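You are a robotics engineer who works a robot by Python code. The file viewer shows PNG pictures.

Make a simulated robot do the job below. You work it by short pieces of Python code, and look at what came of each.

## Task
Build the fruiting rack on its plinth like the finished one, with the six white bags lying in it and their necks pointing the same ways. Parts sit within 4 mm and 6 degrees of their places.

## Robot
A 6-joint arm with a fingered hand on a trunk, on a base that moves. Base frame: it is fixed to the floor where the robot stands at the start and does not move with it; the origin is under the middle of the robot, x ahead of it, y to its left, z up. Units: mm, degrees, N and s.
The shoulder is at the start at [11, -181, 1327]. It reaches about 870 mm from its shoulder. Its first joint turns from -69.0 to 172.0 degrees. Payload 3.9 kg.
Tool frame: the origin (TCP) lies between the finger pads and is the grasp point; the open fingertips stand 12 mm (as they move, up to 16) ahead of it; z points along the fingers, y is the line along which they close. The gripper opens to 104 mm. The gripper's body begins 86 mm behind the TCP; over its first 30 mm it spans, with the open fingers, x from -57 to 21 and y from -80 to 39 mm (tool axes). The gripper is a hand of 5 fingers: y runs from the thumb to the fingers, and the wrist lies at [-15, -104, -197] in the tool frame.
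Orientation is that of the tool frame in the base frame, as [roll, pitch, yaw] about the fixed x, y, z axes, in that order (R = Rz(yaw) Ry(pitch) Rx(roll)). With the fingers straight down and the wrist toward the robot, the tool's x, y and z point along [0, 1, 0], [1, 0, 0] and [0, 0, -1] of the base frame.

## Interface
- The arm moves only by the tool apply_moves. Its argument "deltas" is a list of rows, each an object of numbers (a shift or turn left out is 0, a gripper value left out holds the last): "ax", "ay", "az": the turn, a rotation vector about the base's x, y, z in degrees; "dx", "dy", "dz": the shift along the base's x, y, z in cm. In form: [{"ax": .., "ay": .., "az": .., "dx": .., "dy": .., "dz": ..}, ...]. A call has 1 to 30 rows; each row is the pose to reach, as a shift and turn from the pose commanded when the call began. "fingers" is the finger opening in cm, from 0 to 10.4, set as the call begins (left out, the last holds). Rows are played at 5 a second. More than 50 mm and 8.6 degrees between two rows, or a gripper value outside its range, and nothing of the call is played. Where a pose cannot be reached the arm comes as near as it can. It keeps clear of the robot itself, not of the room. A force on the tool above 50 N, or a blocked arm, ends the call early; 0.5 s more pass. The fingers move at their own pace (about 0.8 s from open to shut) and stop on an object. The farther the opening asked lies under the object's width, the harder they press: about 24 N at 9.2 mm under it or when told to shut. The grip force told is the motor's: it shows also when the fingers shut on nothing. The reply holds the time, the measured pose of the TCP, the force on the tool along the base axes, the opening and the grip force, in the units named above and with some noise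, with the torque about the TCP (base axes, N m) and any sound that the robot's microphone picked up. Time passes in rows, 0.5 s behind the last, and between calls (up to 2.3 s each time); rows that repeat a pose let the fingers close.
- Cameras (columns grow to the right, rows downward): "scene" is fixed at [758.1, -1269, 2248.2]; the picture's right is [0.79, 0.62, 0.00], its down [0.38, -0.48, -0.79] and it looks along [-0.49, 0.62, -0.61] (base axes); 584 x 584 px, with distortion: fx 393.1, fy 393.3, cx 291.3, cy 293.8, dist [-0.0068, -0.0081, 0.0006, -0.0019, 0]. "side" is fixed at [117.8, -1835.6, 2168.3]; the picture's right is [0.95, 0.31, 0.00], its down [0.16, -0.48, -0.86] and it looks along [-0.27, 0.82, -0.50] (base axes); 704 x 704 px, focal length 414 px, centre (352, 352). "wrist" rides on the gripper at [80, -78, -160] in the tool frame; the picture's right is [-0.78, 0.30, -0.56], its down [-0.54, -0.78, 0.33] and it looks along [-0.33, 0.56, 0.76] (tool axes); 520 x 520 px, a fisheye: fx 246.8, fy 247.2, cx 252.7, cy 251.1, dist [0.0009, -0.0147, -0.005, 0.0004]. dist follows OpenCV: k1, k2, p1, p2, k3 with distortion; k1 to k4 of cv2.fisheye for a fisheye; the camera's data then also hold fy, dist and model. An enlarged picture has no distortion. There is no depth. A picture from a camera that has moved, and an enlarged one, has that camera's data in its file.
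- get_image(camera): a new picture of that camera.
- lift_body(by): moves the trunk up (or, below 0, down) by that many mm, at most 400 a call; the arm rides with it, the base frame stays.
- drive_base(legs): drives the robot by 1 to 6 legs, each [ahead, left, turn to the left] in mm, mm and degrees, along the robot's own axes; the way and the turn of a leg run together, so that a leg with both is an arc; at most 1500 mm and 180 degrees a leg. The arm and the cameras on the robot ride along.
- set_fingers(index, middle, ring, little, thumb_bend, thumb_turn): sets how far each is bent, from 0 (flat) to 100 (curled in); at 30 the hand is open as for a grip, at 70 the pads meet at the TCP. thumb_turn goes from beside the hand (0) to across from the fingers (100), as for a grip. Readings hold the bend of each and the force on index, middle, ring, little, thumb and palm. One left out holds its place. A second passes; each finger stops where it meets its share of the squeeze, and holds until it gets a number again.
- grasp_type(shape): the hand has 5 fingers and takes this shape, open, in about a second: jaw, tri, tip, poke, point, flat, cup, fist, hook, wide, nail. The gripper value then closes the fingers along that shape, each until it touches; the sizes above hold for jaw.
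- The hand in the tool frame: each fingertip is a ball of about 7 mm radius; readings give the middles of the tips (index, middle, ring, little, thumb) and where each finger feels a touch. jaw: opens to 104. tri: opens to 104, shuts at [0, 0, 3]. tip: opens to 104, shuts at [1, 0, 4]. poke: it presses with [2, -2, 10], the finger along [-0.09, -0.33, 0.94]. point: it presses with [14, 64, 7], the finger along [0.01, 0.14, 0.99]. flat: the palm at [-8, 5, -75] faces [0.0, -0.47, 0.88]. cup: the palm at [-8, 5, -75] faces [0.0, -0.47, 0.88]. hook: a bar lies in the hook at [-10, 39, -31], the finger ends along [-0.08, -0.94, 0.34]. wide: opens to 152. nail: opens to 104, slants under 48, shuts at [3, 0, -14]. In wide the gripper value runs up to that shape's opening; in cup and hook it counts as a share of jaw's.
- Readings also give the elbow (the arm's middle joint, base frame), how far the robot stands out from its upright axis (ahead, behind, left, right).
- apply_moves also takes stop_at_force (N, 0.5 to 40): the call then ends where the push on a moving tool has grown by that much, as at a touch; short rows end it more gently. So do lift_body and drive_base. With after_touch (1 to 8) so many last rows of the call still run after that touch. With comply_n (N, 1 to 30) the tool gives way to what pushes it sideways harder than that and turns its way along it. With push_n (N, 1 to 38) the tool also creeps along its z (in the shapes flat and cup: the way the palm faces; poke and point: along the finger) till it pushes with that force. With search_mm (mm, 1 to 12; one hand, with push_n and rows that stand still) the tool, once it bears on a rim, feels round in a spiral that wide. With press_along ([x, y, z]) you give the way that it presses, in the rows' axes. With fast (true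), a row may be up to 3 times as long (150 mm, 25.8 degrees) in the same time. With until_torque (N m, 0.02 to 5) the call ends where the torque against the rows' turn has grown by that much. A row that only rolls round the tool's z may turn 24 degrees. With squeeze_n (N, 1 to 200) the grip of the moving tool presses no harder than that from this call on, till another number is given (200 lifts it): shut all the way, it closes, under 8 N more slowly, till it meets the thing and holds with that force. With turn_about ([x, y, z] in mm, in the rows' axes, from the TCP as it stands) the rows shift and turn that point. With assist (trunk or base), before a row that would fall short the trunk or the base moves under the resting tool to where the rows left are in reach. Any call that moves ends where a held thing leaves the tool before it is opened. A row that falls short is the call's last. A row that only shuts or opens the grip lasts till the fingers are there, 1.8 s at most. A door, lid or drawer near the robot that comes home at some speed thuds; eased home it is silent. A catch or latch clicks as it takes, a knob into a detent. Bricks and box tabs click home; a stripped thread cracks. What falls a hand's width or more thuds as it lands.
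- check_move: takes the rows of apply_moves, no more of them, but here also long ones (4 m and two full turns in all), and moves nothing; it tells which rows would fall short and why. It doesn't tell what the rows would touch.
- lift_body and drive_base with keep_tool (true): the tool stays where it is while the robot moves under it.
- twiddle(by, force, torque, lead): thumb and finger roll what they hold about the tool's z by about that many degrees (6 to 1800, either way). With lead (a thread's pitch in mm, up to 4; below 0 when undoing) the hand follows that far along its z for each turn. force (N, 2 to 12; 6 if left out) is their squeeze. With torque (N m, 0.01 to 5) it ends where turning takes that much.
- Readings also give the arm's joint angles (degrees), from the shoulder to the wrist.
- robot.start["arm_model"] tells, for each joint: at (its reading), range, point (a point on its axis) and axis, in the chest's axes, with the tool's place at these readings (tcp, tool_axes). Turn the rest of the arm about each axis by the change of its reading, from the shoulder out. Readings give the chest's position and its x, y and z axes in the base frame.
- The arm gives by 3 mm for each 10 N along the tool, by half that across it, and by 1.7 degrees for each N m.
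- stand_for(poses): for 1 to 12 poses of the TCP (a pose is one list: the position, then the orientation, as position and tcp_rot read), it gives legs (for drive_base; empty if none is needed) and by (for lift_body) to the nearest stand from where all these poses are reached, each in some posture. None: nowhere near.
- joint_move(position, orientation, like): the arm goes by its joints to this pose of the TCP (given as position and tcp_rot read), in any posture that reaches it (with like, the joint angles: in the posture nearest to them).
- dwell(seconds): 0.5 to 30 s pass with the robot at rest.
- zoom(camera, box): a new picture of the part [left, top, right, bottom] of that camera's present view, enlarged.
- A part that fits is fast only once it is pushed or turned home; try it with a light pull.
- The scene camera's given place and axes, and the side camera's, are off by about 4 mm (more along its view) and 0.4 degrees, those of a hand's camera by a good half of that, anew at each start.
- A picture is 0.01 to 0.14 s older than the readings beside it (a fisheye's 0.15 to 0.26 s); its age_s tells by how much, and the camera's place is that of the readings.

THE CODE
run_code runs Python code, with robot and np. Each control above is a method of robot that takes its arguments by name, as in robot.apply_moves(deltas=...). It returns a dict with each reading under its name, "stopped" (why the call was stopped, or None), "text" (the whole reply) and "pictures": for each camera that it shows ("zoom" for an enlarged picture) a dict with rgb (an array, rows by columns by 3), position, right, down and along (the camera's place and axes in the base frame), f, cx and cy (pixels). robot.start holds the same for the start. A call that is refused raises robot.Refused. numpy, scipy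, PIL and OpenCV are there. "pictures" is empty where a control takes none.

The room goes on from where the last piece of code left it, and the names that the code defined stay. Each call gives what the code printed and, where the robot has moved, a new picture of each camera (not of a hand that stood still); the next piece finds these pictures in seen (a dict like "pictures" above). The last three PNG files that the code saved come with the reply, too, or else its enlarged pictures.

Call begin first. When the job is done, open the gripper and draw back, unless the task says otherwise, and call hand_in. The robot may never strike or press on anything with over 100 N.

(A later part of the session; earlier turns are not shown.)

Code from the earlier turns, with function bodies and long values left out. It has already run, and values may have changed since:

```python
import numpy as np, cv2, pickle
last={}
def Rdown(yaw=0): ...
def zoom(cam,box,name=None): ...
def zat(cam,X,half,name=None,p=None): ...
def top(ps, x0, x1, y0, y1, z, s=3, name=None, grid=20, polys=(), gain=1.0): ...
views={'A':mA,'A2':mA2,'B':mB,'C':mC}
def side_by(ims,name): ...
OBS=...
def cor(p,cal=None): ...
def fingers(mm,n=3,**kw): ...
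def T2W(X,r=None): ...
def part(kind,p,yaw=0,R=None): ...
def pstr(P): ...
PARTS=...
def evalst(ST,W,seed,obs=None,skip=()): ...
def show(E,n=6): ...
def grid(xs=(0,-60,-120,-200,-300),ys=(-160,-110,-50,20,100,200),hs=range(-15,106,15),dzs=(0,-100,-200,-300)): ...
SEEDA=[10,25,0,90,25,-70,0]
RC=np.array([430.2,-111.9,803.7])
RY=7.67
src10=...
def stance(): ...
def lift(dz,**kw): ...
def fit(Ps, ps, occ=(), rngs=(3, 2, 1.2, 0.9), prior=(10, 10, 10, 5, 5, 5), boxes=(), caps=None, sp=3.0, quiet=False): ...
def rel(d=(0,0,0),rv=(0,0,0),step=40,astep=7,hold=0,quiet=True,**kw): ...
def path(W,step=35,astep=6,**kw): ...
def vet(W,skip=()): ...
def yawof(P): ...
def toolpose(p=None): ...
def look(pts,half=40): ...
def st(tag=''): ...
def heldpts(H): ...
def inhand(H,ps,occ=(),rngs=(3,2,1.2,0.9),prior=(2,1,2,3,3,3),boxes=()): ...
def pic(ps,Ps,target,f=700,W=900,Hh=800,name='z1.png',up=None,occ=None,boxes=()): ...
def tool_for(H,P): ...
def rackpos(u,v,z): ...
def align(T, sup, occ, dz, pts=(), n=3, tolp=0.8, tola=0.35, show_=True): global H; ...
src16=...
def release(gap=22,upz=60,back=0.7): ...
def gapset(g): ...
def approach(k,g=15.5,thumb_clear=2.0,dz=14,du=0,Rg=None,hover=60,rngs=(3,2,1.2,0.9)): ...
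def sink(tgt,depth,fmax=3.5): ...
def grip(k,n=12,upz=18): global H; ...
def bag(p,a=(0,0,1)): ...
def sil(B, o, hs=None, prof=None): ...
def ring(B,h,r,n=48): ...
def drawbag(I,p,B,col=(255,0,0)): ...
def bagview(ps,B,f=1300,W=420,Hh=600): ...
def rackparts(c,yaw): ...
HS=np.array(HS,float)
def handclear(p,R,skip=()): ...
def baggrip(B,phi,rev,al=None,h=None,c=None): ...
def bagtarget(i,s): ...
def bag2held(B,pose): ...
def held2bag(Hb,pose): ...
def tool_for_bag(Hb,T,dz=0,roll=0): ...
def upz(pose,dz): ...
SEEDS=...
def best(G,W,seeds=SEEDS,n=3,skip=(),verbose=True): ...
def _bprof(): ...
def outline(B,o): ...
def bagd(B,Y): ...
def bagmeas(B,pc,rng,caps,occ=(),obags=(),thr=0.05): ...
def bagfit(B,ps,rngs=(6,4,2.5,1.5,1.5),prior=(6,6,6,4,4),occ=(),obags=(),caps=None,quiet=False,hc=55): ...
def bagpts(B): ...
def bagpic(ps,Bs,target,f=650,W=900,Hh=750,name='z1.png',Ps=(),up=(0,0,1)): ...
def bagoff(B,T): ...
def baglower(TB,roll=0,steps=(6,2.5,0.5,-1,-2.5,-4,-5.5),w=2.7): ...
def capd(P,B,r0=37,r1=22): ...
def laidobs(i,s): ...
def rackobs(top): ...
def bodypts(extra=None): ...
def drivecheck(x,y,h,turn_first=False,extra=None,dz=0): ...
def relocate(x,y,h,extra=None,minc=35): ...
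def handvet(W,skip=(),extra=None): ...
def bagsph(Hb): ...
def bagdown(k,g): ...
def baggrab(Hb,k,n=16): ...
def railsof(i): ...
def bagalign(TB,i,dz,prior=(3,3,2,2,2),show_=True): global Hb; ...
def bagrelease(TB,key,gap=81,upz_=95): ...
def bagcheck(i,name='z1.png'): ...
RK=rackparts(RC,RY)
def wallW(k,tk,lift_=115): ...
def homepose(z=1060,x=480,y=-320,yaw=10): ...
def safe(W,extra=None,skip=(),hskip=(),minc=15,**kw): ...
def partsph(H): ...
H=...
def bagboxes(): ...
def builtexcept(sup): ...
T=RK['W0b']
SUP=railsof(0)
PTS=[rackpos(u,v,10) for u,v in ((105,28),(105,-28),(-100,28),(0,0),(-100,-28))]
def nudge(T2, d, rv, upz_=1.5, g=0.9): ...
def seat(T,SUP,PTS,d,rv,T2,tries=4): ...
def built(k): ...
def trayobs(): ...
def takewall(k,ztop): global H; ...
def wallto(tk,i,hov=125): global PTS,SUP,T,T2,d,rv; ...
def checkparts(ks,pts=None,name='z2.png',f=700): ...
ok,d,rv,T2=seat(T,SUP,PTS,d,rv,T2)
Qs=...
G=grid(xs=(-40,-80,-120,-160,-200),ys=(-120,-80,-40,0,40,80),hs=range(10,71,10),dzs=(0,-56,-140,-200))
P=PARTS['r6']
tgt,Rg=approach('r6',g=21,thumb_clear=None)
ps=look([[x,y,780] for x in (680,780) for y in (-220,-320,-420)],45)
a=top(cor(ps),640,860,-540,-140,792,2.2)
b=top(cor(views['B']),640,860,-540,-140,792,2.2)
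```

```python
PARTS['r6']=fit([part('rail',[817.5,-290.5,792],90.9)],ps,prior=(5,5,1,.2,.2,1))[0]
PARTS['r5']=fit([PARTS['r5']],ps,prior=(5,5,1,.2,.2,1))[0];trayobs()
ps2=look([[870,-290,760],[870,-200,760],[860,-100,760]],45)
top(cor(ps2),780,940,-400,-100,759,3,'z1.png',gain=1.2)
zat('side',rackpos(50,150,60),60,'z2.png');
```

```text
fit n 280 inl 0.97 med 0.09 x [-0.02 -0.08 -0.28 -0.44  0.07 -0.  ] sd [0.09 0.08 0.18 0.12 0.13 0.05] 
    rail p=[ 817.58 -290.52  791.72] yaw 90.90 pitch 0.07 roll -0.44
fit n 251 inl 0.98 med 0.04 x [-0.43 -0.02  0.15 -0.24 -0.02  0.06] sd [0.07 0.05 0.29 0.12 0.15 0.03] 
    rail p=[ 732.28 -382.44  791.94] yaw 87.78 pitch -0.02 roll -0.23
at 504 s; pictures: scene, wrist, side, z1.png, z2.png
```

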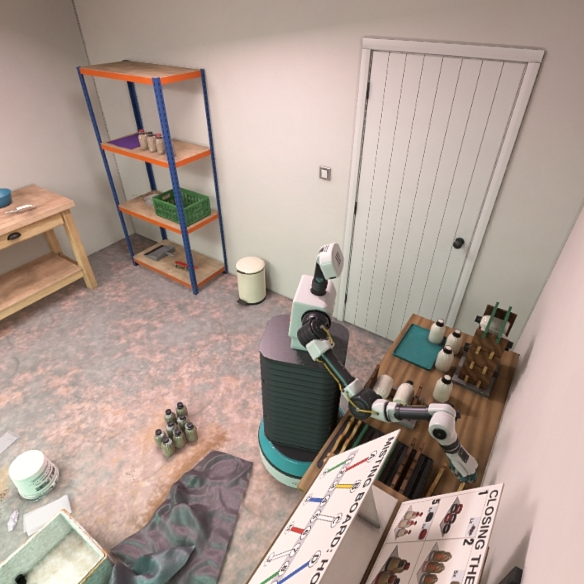

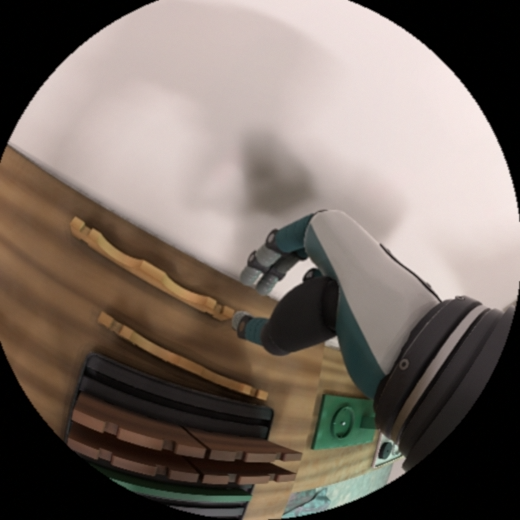

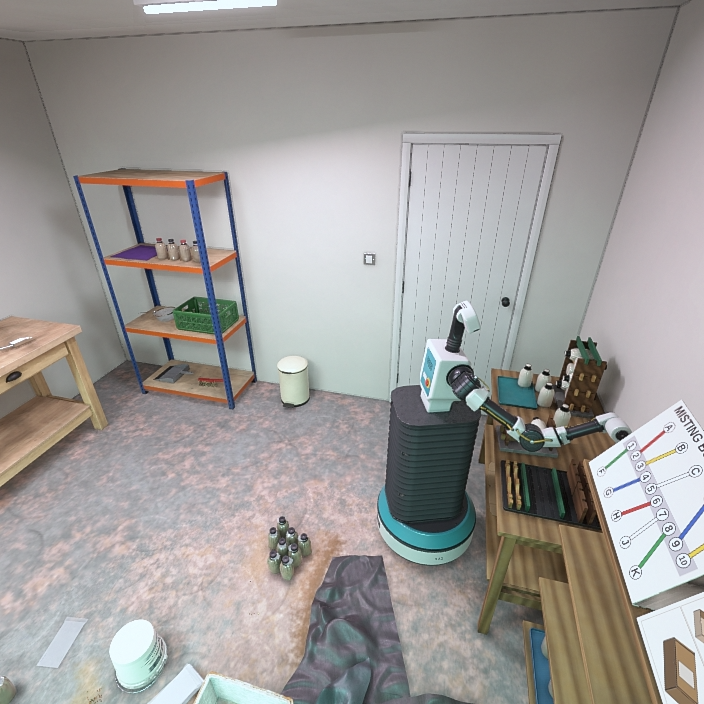

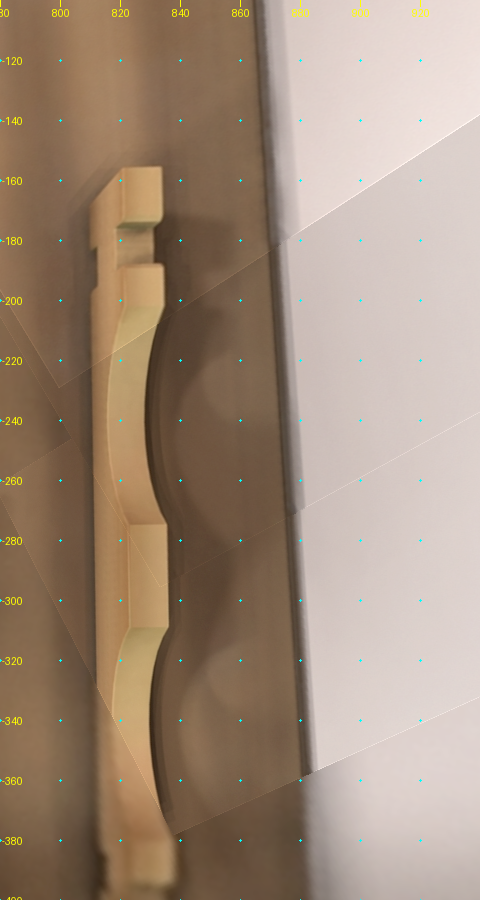

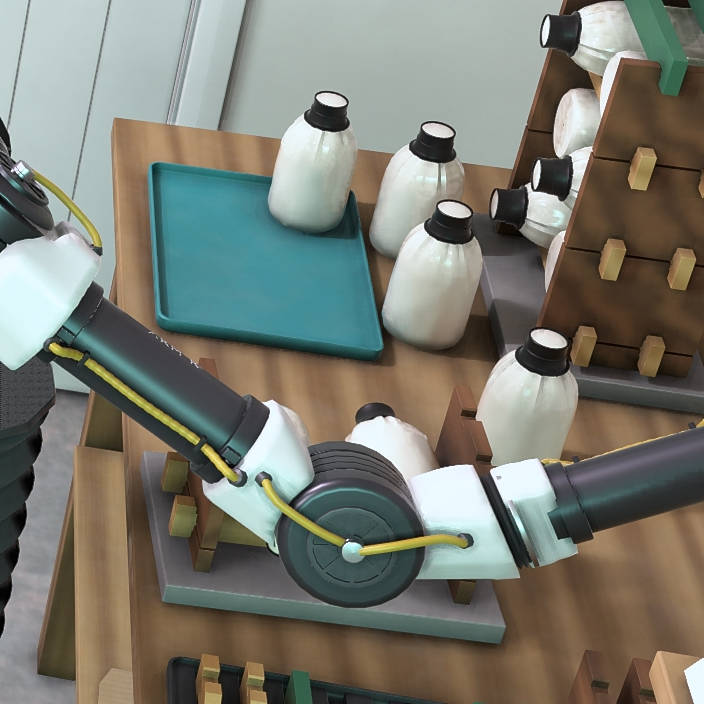

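```python
HS_OPEN=HS.copy()
_c=[(0,-18,3,8),(0,-26,-18,10),(0,-34,-52,12),(5,-28,-80,17),(-15,-70,-150,40),(-15,-104,-197,48),(82,-78,-160,25),(9,18,3,8),(9,27,-12,9),(12,41,-38,10),(-8,18,3,8),(-8,33,-7,8),(-8,47,-32,9),(-30,0,-45,12),(-30,25,-40,12),(-43,15,-50,12)]
for x in (6,-11,-28,-43): _c+=[(x+2,36,-80,11)]
for x in (6,-15,-40): _c+=[(x,25,-90,18),(x,-10,-110,20),(x,-45,-135,22)]
HS_SHUT=np.array(_c,float);HS=HS_SHUT
FITQ={}
src10=src10.replace("    if not quiet: print('fit n'","    FITQ.update(n=len(e),inl=float(np.mean(np.abs(e)<0.35)),x=x)\n    if not quiet: print('fit n'");open('h10.py','w').write(src10)
exec(src10[src10.index('def fit('):])
src16=src16.replace("boxes=[TRAYBOX])[0];PARTS[k]=Q","boxes=[TRAYBOX])[0]").replace("    Rg=Rdown((yawof(Q)-90+90)%180-90)","    if FITQ['n']<70 or FITQ['inl']<0.75: raise RuntimeError('poor fit: look at the picture')\n    PARTS[k]=Q;Rg=Rdown((yawof(Q)-90+90)%180-90)");open('h16.py','w').write(src16);exec(src16)
OBS['wall']=lambda P:866-0.06*P[:,1]-P[:,0]
P=PARTS['r6'];Rg=Rdown(yawof(P)-90);g=(P['p']-[0,0,7],Rg)
print(vet([upz(g,120),g]),handvet([upz(g,120),g],skip=('tw_r6','table')))
show(evalst([stance(),[5,-165,25,-172],[5,-165,30,-172],[5,-165,35,-172],[5,-165,35,-130]],[upz(g,150),g],SEEDA))
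```

```text
st [   2. -148.   25. -173.] score 1.04 mg 33 cl 73 sv 52 self 143 [ 56.  33.  66.  17. -82.  11.] [ 59.  21.  39.   7. -57.  10.]
every row is in reach
hand clearance (10, 'wall', 12, [818.0, -291.0, 905.0])
True 10
st [   5. -165.   35. -172.] score 1.52 mg 32 cl 61 sv 76 self 139 [ 54.  37.  67.  16. -83.  17.] [ 44.  33.  56.  15. -63.  18.]
st [   5. -165.   30. -172.] score 1.38 mg 33 cl 64 sv 69 self 136 [ 61.  29.  61.  10. -82.  13.] [ 52.  26.  49.  10. -61.  14.]
st [   5. -165.   25. -172.] score 1.11 mg 36 cl 72 sv 56 self 139 [ 66.  21.  54.   5. -79.  10.] [ 58.  19.  40.   5. -57.  12.]
st [   5. -165.   35. -130.] score 1.11 mg 38 cl 82 sv 56 self 134 [ 50.  35.  62.  15. -77.  16.] [ 46.  30.  43.  12. -53.  16.]
st [   2. -148.   25. -173.] score 1.04 mg 37 cl 73 sv 52 self 143 [ 67.  23.  53.   7. -78.   9.] [ 59.  21.  39.   7. -57.  10.]
at 504 s; pictures: scene, wrist, side
```

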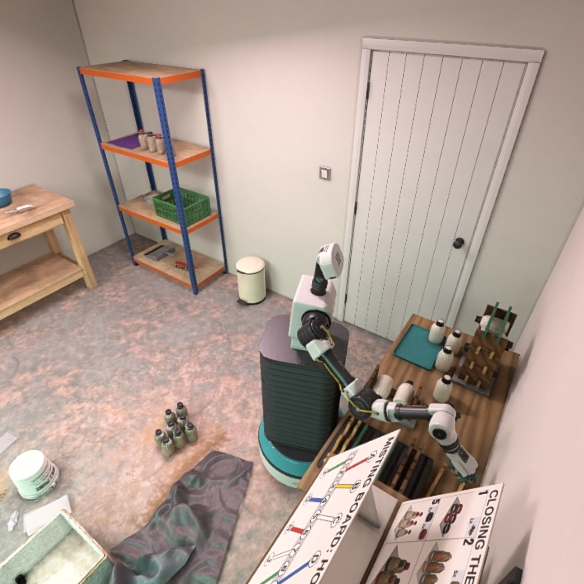

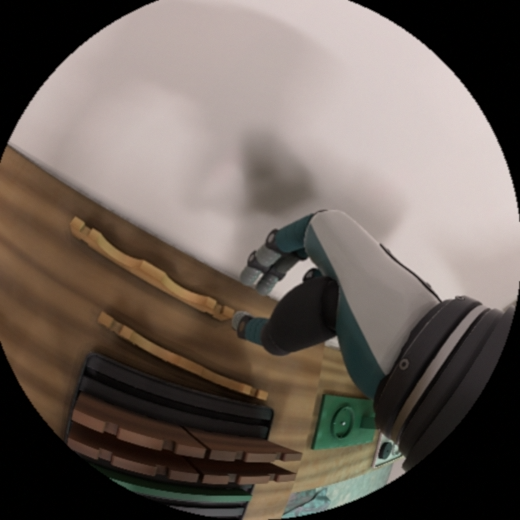

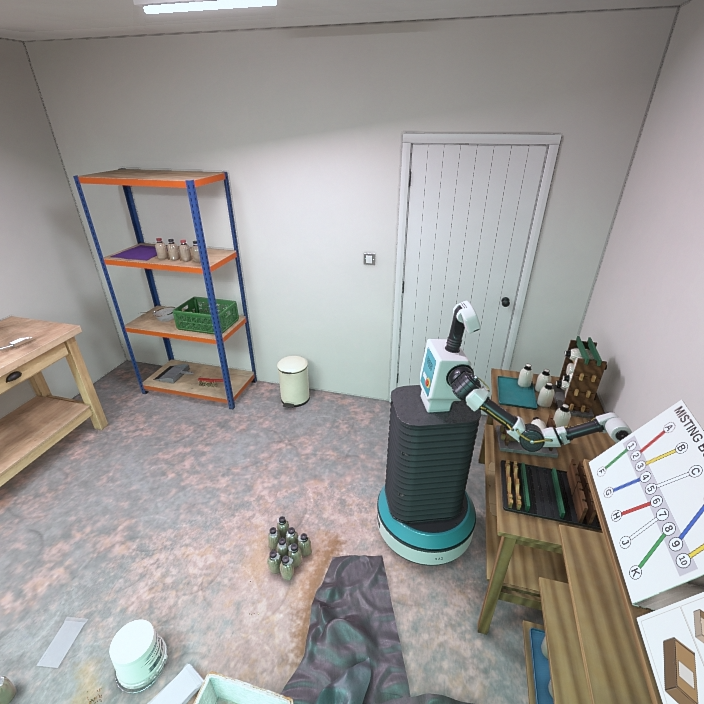

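```python
path([(P['p']+[-15,0,110],Rg)],step=15);r=rel(P['p']+[0,0,100]-toolpose()[0],step=3,stop_at_force=5);st()
if not r['stopped']:
    tgt,Rg=approach('r6',g=20,thumb_clear=None);ok=sink(tgt,7)
```

```text
pos [ 801.5 -290.9  903.7] rot [-179.9    0.3   90.9] F [-0.2 -0.7  0.1] T [-0.02, -0.01, -0.02] gap 21.6 ff 0.1 stop: None
 p [ 819.34 -290.73  891.56] F [-0.5  0.  -0.8] T [0.0, -0.02, 0.0] ff [0.1, 0.0, 0.0, 0.0, 0.0, 0.0] gap 21.6 tips [[7.8, 18.4, 3.6], [-9.5, 18.2, 3.7], [0.2, -19.0, 4.4]] 
 pos [ 820.7 -290.3  816.9] rot [179.8  -0.3  91. ] F [ 0.7 -0.4  0.1] T [-0.01, 0.04, 0.0] gap 21.6 ff 0.1 stop: None
real gap 21.7 [[7.2, 16.7, 4.5], [-7.2, 16.9, 4.2], [0.2, -19.0, 4.4]]
fit n 166 inl 0.97 med 0.09 x [ 1.12 -0.57 -0.02 -0.29 -0.05 -0.  ] sd [0.09 0.12 0.28 0.16 0.18 0.06] 
    rail p=[ 818.13 -289.39  791.71] yaw 90.90 pitch 0.02 roll -0.73
servo 3 at [ 819.13 -289.79  805.78] err [ 0.15  0.42 -0.08] [-0.16  0.16  0.  ] F [-0.1, -0.3, 0.5]
sink [ 0.05 -0.02  5.38] F [-0.07  0.27 -0.28] [0.0, 0.1, 0.0, 0.0, 0.0, 0.0] 
sink [-1.84  0.55 -1.7 ] F [0.06 0.05 0.23] [0.0, 0.0, 0.0, 0.0, 0.0, 0.1] 
sink [-0.85  0.48 -6.72] F [ 0.18 -0.05 -0.28] [0.0, 0.0, 0.0, 0.0, 0.0, 0.0]
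at 520 s; pictures: scene, wrist, side, z1.png
```

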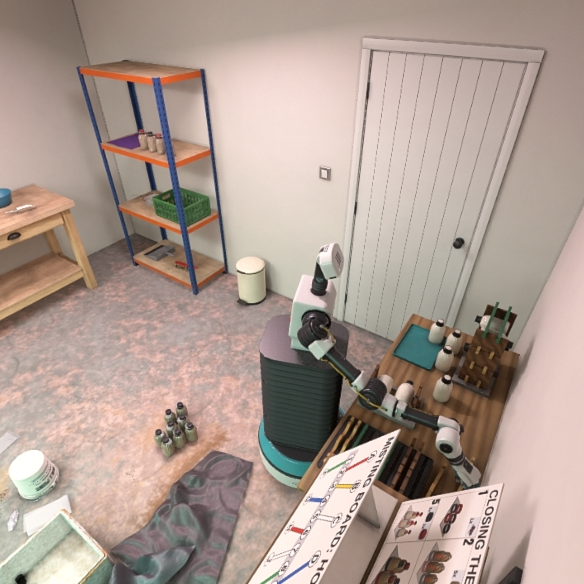

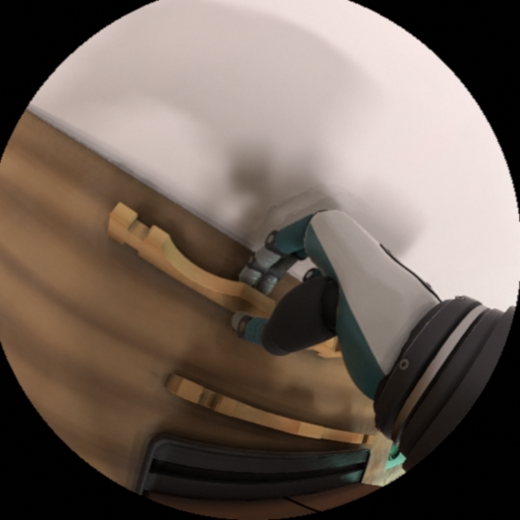

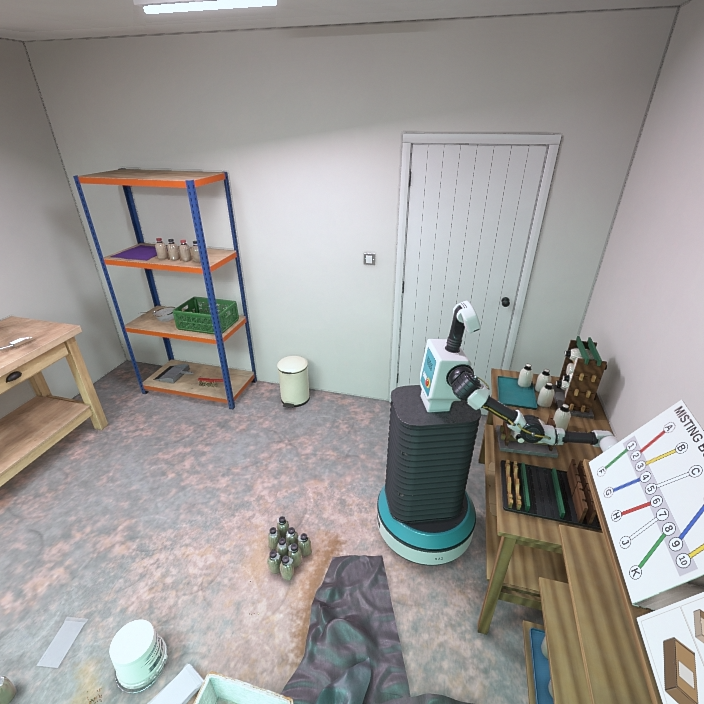

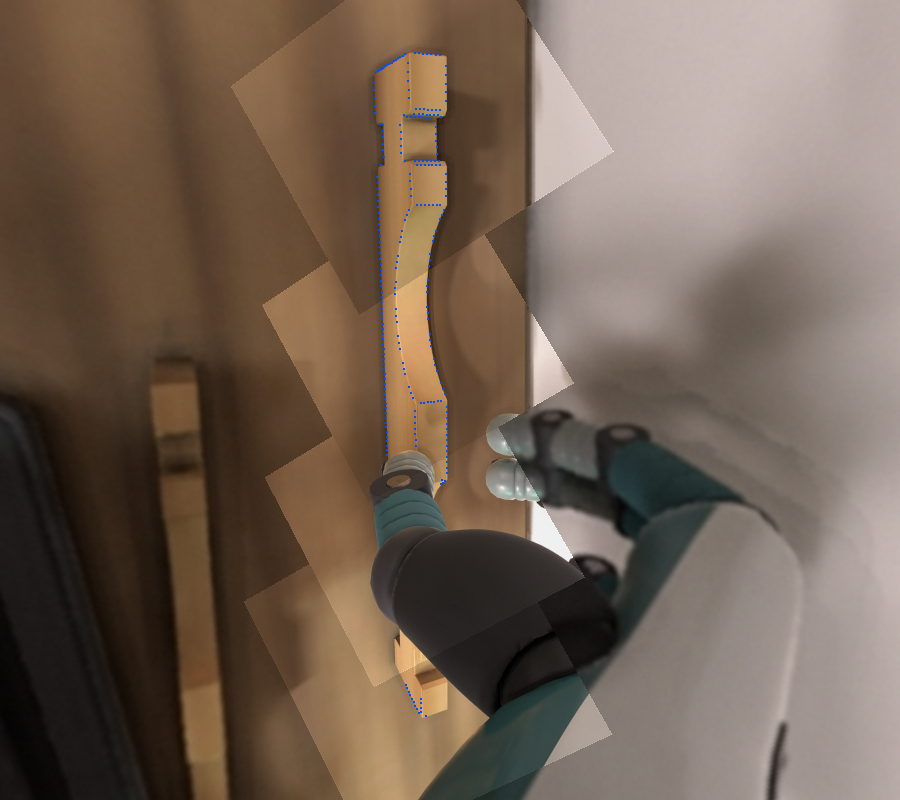

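```python
fingers(0,7,squeeze_n=5)
if not grip('r6',13): raise RuntimeError('grip')
trayobs();rel((-20,0,60),step=10)
ps=look(heldpts(H),45);H,Pw=inhand(H,ps);pic(ps,[Pw],T2W([20,0,10]),600,name='z2.png')
safe([(np.array([770,-320,950.]),Rg),(np.array([700,-350,950.]),Rdown(10))],extra=partsph(H),step=25)
lift(-40);st()
safe([(np.array([600,-330,1030.]),Rdown(45))],extra=partsph(H),step=25)
relocate(-100,-60,30,extra=partsph(H))
```

```text
shut p [ 818.47 -288.9   784.93] F [ 0.13 -0.16  0.06] T [0.04, 0.02, -0.03] ff [5.6, 7.3, 0.0, 0.0, 13.1, 0.0] gap 6.2 tips [[8.2, 9.7, 4.0], [-7.9, 9.1, 4.3], [0.0, -11.8, 3.1]] 
touch ['touch: [[9.2, 4.7, 4.7], [-9.0, 4.3, 4.8], -, -, [-0.3, -7.1, 2.8]]']
 p [ 819.62 -291.    788.41] F [-0.01  0.05 -0.11] T [-0.01, 0.0, 0.0] ff [5.7, 7.3, 0.0, 0.0, 13.1, 0.1] gap 6.2 tips [[8.2, 9.7, 4.0], [-7.9, 9.1, 4.3], [0.0, -11.8, 3.1]] 
 p [ 820.28 -289.73  803.85] F [-0.08 -0.39 -0.56] T [0.0, 0.05, 0.01] ff [5.7, 7.3, 0.0, 0.0, 13.0, 0.1] gap 6.2 tips [[8.2, 9.7, 4.0], [-7.9, 9.1, 4.3], [0.0, -11.8, 3.1]] 
fit n 239 inl 0.82 med 0.07 x [ 0.6   0.35  0.55  1.29 -0.11 -0.83] sd [0.08 0.13 0.21 0.19 0.12 0.06] 
    rail p=[ 797.54 -291.14  869.8 ] yaw 90.06 pitch -0.00 roll 0.64
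    held p=[ 0.13 -0.71 -6.95] rot(u,v,w)=[ 0.75  0.08 -0.78]
st [   2. -148.   25. -173.] score 1.48 mg 22 cl 92 sv 75 self 139 [ 55.  23.  60.   9. -74.  12.] [ 38.  45.  98.  36. -92.  18.]
every row is in reach
hand clearance (29, 'wall', 12, [798.0, -291.0, 862.0])
 pos [ 699.6 -348.1  949.9] rot [179.8  -0.1 100.3] F [ 0.2  0.6 -0.1] T [-0.01, 0.0, -0.02] gap 6.2 ff 12.5 stop: None
lift [-21.8, -165.3, 1289.5] pos [ 702.  -348.  1078.8] rot [179.9  -0.1 100.3] F [ 0.1 -0.5 -0.3] T [0.02, -0.01, -0.01] gap 6.2 ff 12.9 stop: None
 p [ 701.5  -348.03 1079.53] F [ 0.1 -0.5 -0.3] T [0.02, -0.01, -0.01] ff [5.7, 7.1, 0.0, 0.0, 12.9, 0.0] gap 6.2 tips [[8.2, 9.7, 4.0], [-7.9, 9.1, 4.3], [0.0, -11.8, 3.1]] 
st [   2. -148.   25.  -37.] score 0.90 mg 24 cl 208 sv 45 self 143 [ 37.  39.  90.  30. -91.  12.] [  8.  64. 110.  69. -69.  -1.]
every row is in reach
hand clearance (128, 'wall', 12, [702.0, -348.0, 1079.0])
 pos [ 598.5 -330.2 1033.5] rot [-180.    -0.1  134.8] F [0.2 0.2 0.2] T [-0.03, 0.0, -0.01] gap 6.2 ff 13.2 stop: None
drive clearance (108, 'W0b') True tool ends at [ 510.01 -191.12 1033.5 ]
drive [-103.4, -58.3, 30.0] pos [ 509.1 -189.8 1033. ] rot [-180.    -0.1  139.8] F [ 0.9  0.1 -0.1] T [0.0, -0.01, 0.02] gap 6.2 ff 12.9 stop: None
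at 539 s; pictures: scene, wrist, side, z2.png
```

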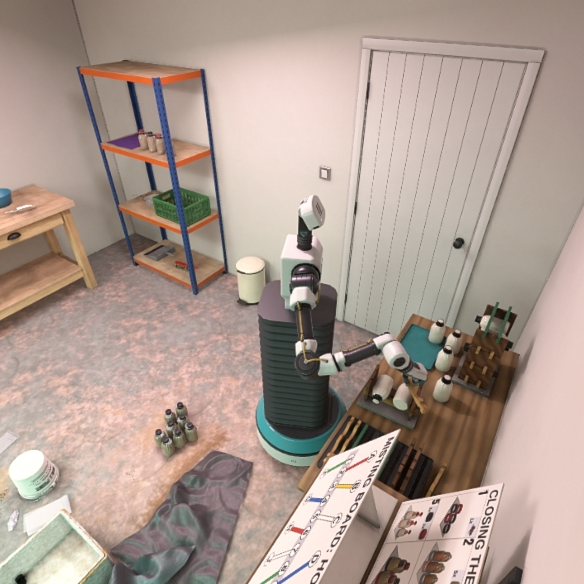

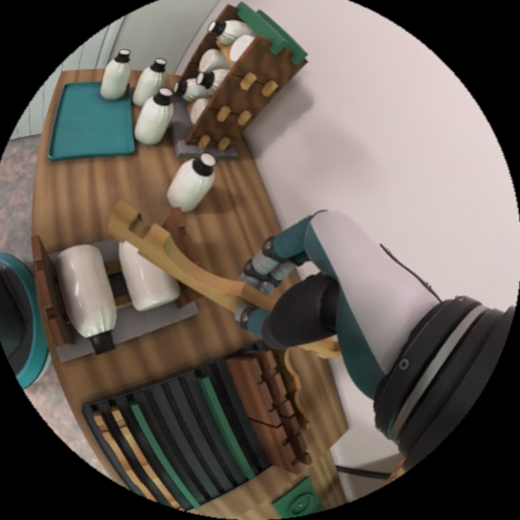

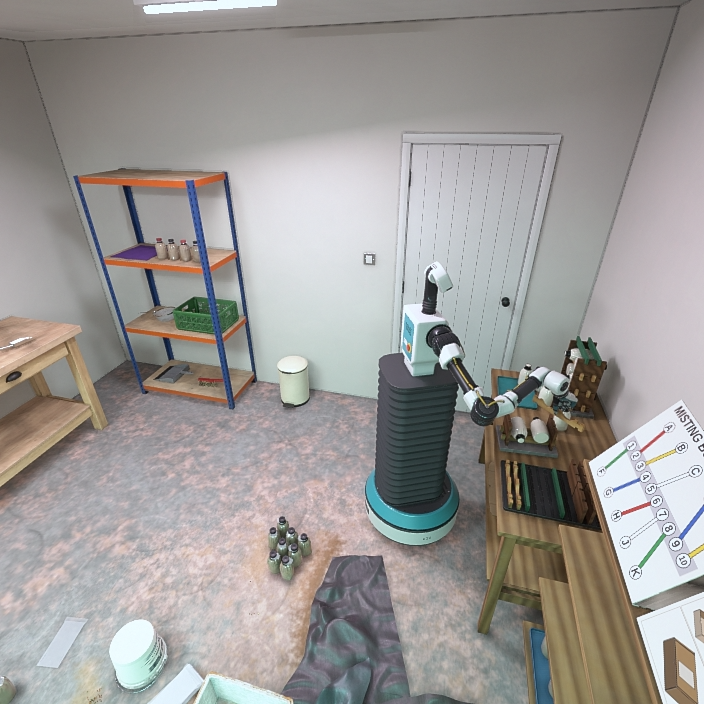

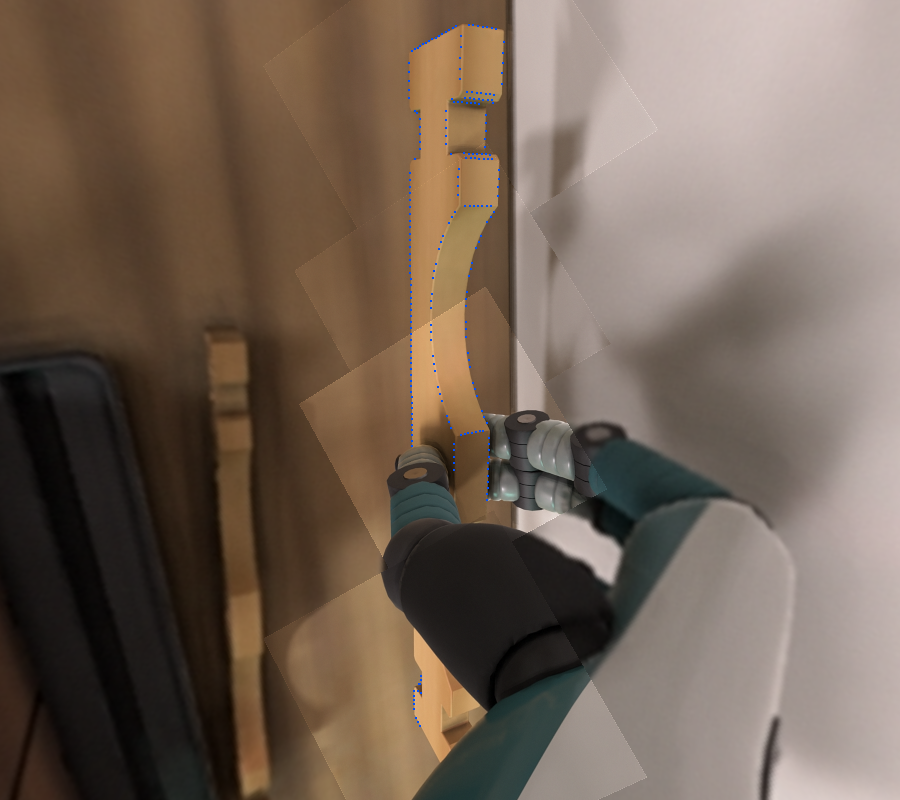

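```python
src30='''
def wallsof(i): return [PARTS['W%da'%i],PARTS['W%db'%i]]
def railtarget(i,s,kind='rail'):
    a,b=[P['p']+P['R']@[28*s,0,0] for P in wallsof(i-1)];c=(a+b)/2;e=b-a
    return part(kind,[c[0],c[1],RC[2]+96*i+18],np.degrees(np.arctan2(e[1],e[0]))+180)
def railto(i,s,hov=75):
    global T,SUP,PTS,d,rv,T2,H
    T=railtarget(i,s,H['kind']);pl=tool_for(H,T)
    safe([upz(pl,hov)],extra=partsph(H),step=25,astep=5)
    SUP=wallsof(i-1);PTS=[rackpos(u,v,96*i-5) for u,v in ((100,-45),(-100,28),(-100,-45),(100,0))]
    d,rv,T2=align(T,SUP,builtexcept(SUP),34,PTS,n=2,show_=False,tolp=0.01)
    d,rv,T2=align(T,SUP,builtexcept(SUP),20,PTS,n=4)
'''
open('h30.py','w').write(src30); exec(src30)
PARTS['W0a'],PARTS['W0b']=Qs
print(pstr(railtarget(1,-1)),pstr(RK['R1a']));SQ=False
railto(1,-1);SQ=True
```

```text
rail p=[ 433.14 -139.44  917.7 ] yaw -172.34 pitch 0.00 roll 0.00 rail p=[ 433.94 -139.65  917.7 ] yaw -172.33 pitch 0.00 roll 0.00
st [-103.  -58.   30.  -39.] score 0.89 mg 25 cl 205 sv 45 self 155 [  9.  65. 110.  70. -70.  -1.] [ 15.  52. 107.  87. -90. -48.]
every row is in reach
hand clearance (55, 'W0a', 'held', [433.0, -139.0, 986.0])
 pos [ 433.5 -137.8  986.1] rot [ 179.3    0.  -171.5] F [ 0.1  0.8 -0.6] T [0.02, 0.0, 0.03] gap 6.2 ff 13.3 stop: None
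fit n 247 inl 0.70 med 0.23 x [-0.33 -0.84  1.13 -0.01 -0.02  0.08] sd [0.07 0.07 0.19 0.04 0.05 0.03] 
    wall p=[ 331.45 -125.33  900.6 ] yaw 98.36 pitch -0.14 roll -0.02
0 held p=[-0.24 -0.71 -7.12] rot(u,v,w)=[ 0.89 -0.64 -0.24] | support moved [ 0.88 -0.21  1.13] | off (along,across,up) [ 0.41 -0.93 74.43] rot [ 0.23 -0.79  0.5 ]
fit n 250 inl 0.82 med 0.16 x [-0.37 -1.08  0.66 -0.03 -0.01  0.01] sd [0.08 0.06 0.17 0.04 0.05 0.03] 
    wall p=[ 331.67 -125.22  900.09] yaw 98.29 pitch -0.13 roll -0.05
1 held p=[-0.24 -0.67 -7.05] rot(u,v,w)=[ 0.9  -0.73 -0.21] | support moved [ 1.12 -0.22  0.66] | off (along,across,up) [-0.61 -0.3  34.74] rot [ 0.04 -0.03 -0.02]
fit n 252 inl 0.83 med 0.17 x [-0.36 -1.04  0.71 -0.04 -0.01 -0.  ] sd [0.08 0.06 0.17 0.04 0.05 0.03] 
    wall p=[ 331.63 -125.19  900.13] yaw 98.28 pitch -0.12 roll -0.05
0 held p=[-0.25 -0.71 -7.06] rot(u,v,w)=[ 0.84 -0.74 -0.21] | support moved [ 1.08 -0.2   0.71] | off (along,across,up) [-0.67 -0.27 34.81] rot [-0.02 -0.04 -0.01]
fit n 240 inl 0.80 med 0.16 x [-0.27 -0.38 -0.21 -0.04 -0.01 -0.04] sd [0.08 0.06 0.16 0.04 0.05 0.03] 
    wall p=[ 330.96 -125.12  899.2 ] yaw 98.24 pitch -0.13 roll -0.05
1 held p=[-0.45 -0.25 -6.68] rot(u,v,w)=[ 2.51 -0.46 -3.45] | support moved [ 0.41 -0.21 -0.21] | off (along,across,up) [ 0.07  0.84 19.81] rot [ 1.61  0.19 -3.24]
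fit n 246 inl 0.74 med 0.15 x [-1.11 -0.37  0.66 -0.04 -0.    0.1 ] sd [0.08 0.06 0.14 0.04 0.05 0.03] 
    wall p=[ 331.1  -126.22  900.08] yaw 98.39 pitch -0.12 roll -0.05
2 held p=[-0.54 -0.17 -6.72] rot(u,v,w)=[ 2.65 -0.42 -2.93] | support moved [ 0.53 -1.05  0.66] | off (along,across,up) [-0.36 -0.37 20.26] rot [ 0.52 -0.06 -0.35]
fit n 247 inl 0.70 med 0.17 x [-0.79  0.35  0.15 -0.04  0.01  0.  ] sd [0.08 0.06 0.13 0.04 0.05 0.04] 
    wall p=[ 330.32 -125.83  899.57] yaw 98.29 pitch -0.10 roll -0.05
3 held p=[-1.21 -0.56 -6.9 ] rot(u,v,w)=[ 2.85 -0.8  -0.02] | support moved [-0.23 -0.83  0.15] | off (along,across,up) [-0.93  0.98 19.61] rot [ 0.01 -0.25  3.07]
at 550 s; pictures: scene, wrist, side, z1.png
```

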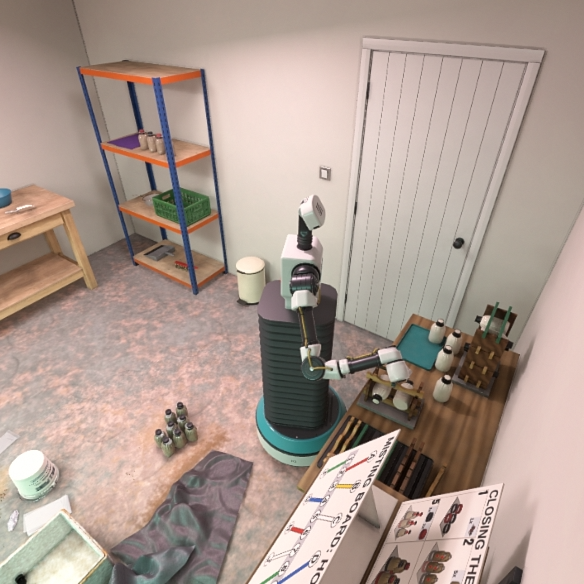

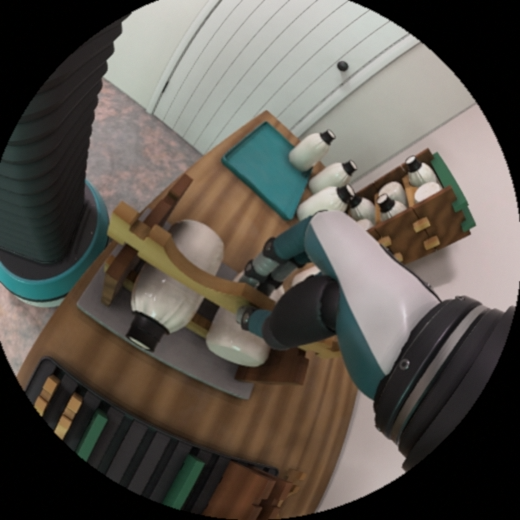

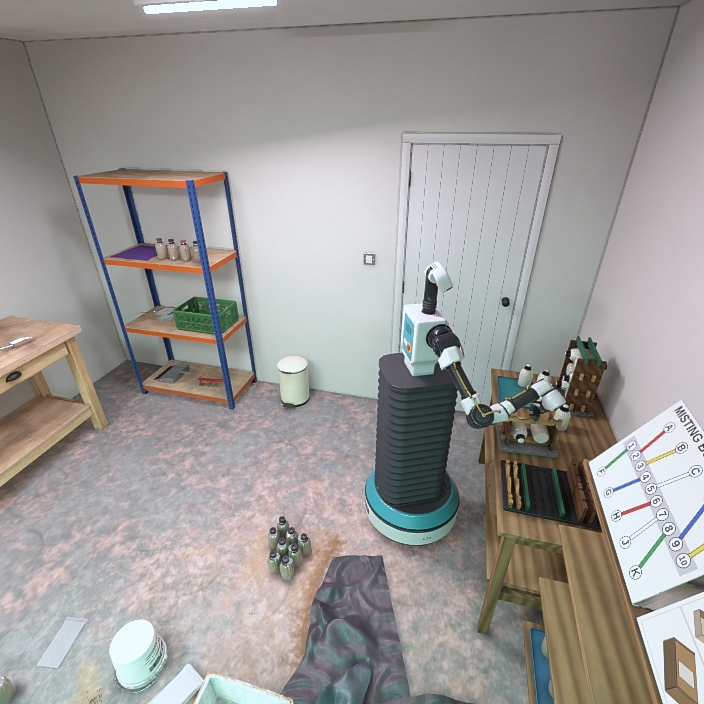

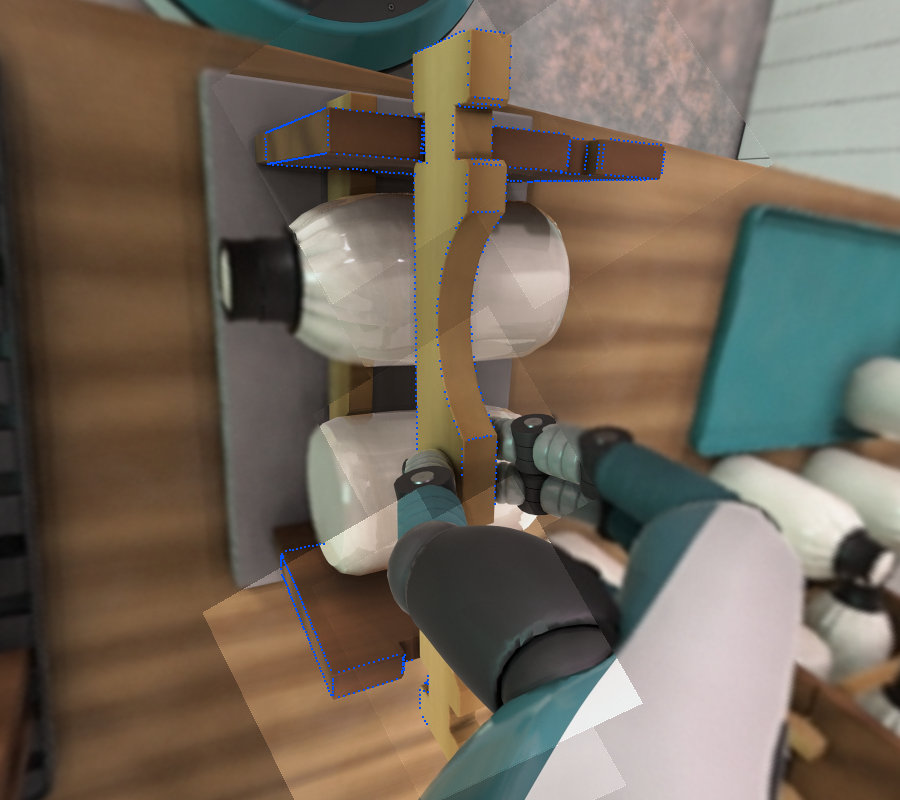

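```python
for j in range(4):
    ps=look(heldpts(H),42);H,Pw=inhand(H,ps);print(last['finger_gap'],last['finger_force'],last['finger forces'],[last['fingertips'][i] for i in (0,1,4)],last['bend'])
    rel((0,0,0),hold=3)
d,rv,T2=align(T,SUP,builtexcept(SUP),19,PTS,n=4)
```

```text
fit n 242 inl 0.83 med 0.14 x [-0.05  0.18 -0.23 -0.97  0.26 -0.32] sd [0.07 0.16 0.21 0.23 0.12 0.06] 
    rail p=[ 434.17 -141.21  937.29] yaw -169.58 pitch 0.04 roll -0.96
    held p=[-1.26 -0.76 -6.68] rot(u,v,w)=[ 1.88 -0.53 -0.34]
4.2 13.6 [5.7, 7.0, 0.0, 0.1, 12.9, 0.0] [[8.2, 9.5, 4.5], [-8.7, 9.0, 5.0], [-0.9, -12.2, 2.9]] [68.0, 68.0, 100.0, 100.0, 68.0, 100.0]
fit n 242 inl 0.84 med 0.11 x [-0.04  0.04 -0.03 -0.12 -0.02  0.01] sd [0.07 0.15 0.21 0.22 0.12 0.06] 
    rail p=[ 434.21 -141.24  937.21] yaw -169.57 pitch 0.02 roll -1.08
    held p=[-1.3  -0.8  -6.65] rot(u,v,w)=[ 1.76 -0.55 -0.33]
4.2 13.4 [5.8, 6.9, 0.0, 0.0, 12.8, 0.0] [[8.2, 9.5, 4.5], [-8.7, 9.0, 5.0], [-0.9, -12.2, 2.9]] [68.0, 68.0, 100.0, 100.0, 68.0, 100.0]
fit n 242 inl 0.83 med 0.11 x [ 0.  0.  0.  0.  0. -0.] sd [0.07 0.15 0.21 0.22 0.11 0.06] 
    rail p=[ 434.21 -141.24  937.22] yaw -169.57 pitch 0.02 roll -1.08
    held p=[-1.3  -0.8  -6.65] rot(u,v,w)=[ 1.76 -0.55 -0.33]
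4.2 13.5 [5.8, 7.1, 0.1, 0.0, 12.8, 0.1] [[8.2, 9.5, 4.5], [-8.7, 9.0, 5.0], [-0.9, -12.2, 2.9]] [68.0, 68.0, 100.0, 100.0, 68.0, 100.0]
fit n 226 inl 0.84 med 0.10 x [ 0.72  0.14  0.15 -1.09  1.38  0.11] sd [0.08 0.18 0.31 0.21 0.19 0.08] 
    rail p=[ 433.53 -141.51  937.36] yaw -169.50 pitch 1.40 roll -2.16
    held p=[-0.58 -0.93 -6.81] rot(u,v,w)=[ 0.68  0.83 -0.21]
5.2 13.3 [6.0, 7.4, 0.0, 0.0, 13.3, 0.0] [[8.2, 9.5, 4.5], [-8.4, 8.8, 4.0], [0.5, -12.4, 3.2]] [68.0, 68.0, 100.0, 100.0, 68.0, 100.0]
0 held p=[-0.57 -0.93 -6.78] rot(u,v,w)=[ 0.68  0.86 -0.22] | support moved [-0.23 -0.85  0.13] | off (along,across,up) [-1.22 -0.03 19.54] rot [-2.2   1.34  2.83]
1 held p=[-0.77 -0.55 -6.73] rot(u,v,w)=[ 1.67 -0.29 -0.57] | support moved [ 0.1  -0.7   0.22] | off (along,across,up) [ 0.22 -0.17 19.28] rot [ 1.09 -1.12 -0.34]
2 held p=[-0.79 -0.57 -6.75] rot(u,v,w)=[ 1.67 -0.33 -0.57] | support moved [ 0.91 -0.81  0.71] | off (along,across,up) [ 0.77 -0.03 18.98] rot [ 0.42 -0.18 -0.36]
3 held p=[-0.82 -0.58 -6.7 ] rot(u,v,w)=[ 1.6  -0.34 -0.57] | support moved [ 0.64 -0.56  0.89] | off (along,across,up) [ 0.13 -0.15 19.35] rot [0.03 0.17 0.16]
at 561 s; pictures: scene, wrist, side, z1.png
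```

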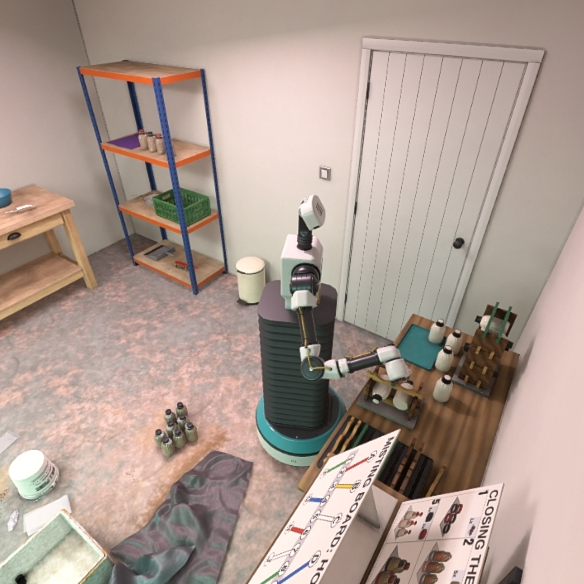

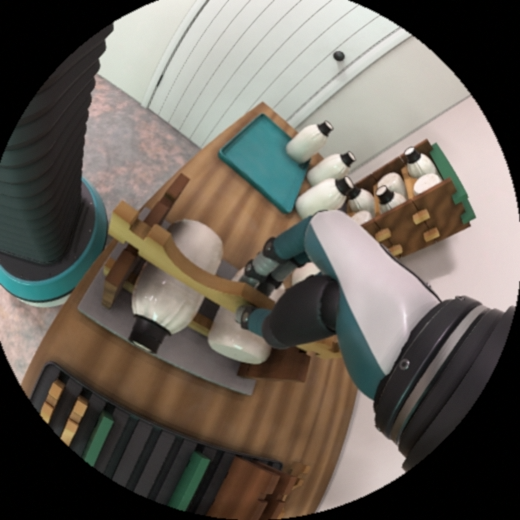

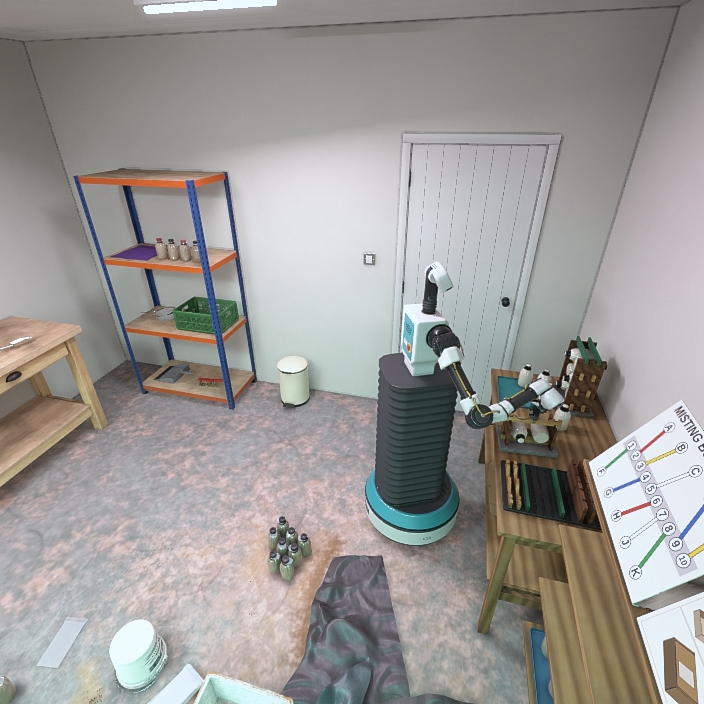

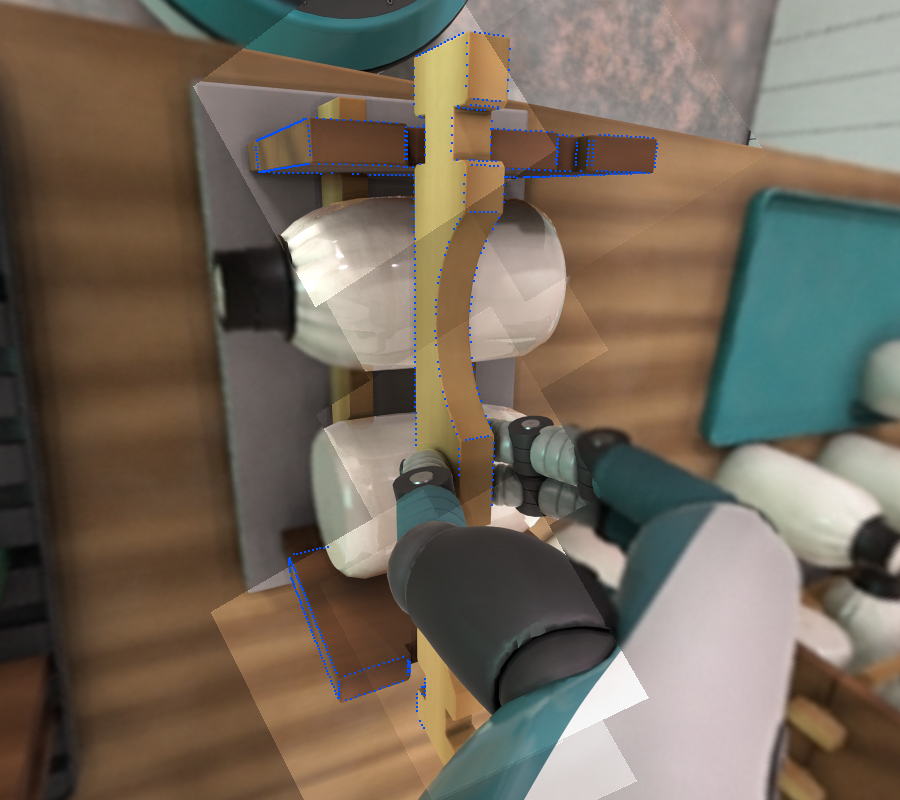

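```python
import inspect
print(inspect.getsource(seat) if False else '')
ok,d,rv,T2=seat(T,SUP,PTS,d,rv,T2)
print(ok,d,rv)
```

```text
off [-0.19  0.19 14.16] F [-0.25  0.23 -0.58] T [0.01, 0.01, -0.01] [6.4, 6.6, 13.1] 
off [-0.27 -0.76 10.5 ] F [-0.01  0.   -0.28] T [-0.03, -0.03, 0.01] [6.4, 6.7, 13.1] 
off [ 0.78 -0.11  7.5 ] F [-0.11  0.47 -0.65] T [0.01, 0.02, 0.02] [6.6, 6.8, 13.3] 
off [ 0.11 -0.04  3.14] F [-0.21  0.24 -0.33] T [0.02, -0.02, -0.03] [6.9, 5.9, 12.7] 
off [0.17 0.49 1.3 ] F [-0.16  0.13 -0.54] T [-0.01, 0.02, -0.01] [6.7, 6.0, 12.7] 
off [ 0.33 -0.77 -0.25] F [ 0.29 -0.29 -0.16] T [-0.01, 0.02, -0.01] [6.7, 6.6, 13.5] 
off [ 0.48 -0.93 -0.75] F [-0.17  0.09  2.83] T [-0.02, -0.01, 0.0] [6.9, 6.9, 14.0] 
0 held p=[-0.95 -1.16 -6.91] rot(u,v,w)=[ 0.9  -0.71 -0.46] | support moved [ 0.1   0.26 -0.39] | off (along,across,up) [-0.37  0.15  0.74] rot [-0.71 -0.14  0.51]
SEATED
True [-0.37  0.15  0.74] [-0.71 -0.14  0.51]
at 573 s; pictures: scene, wrist, side, z1.png
```

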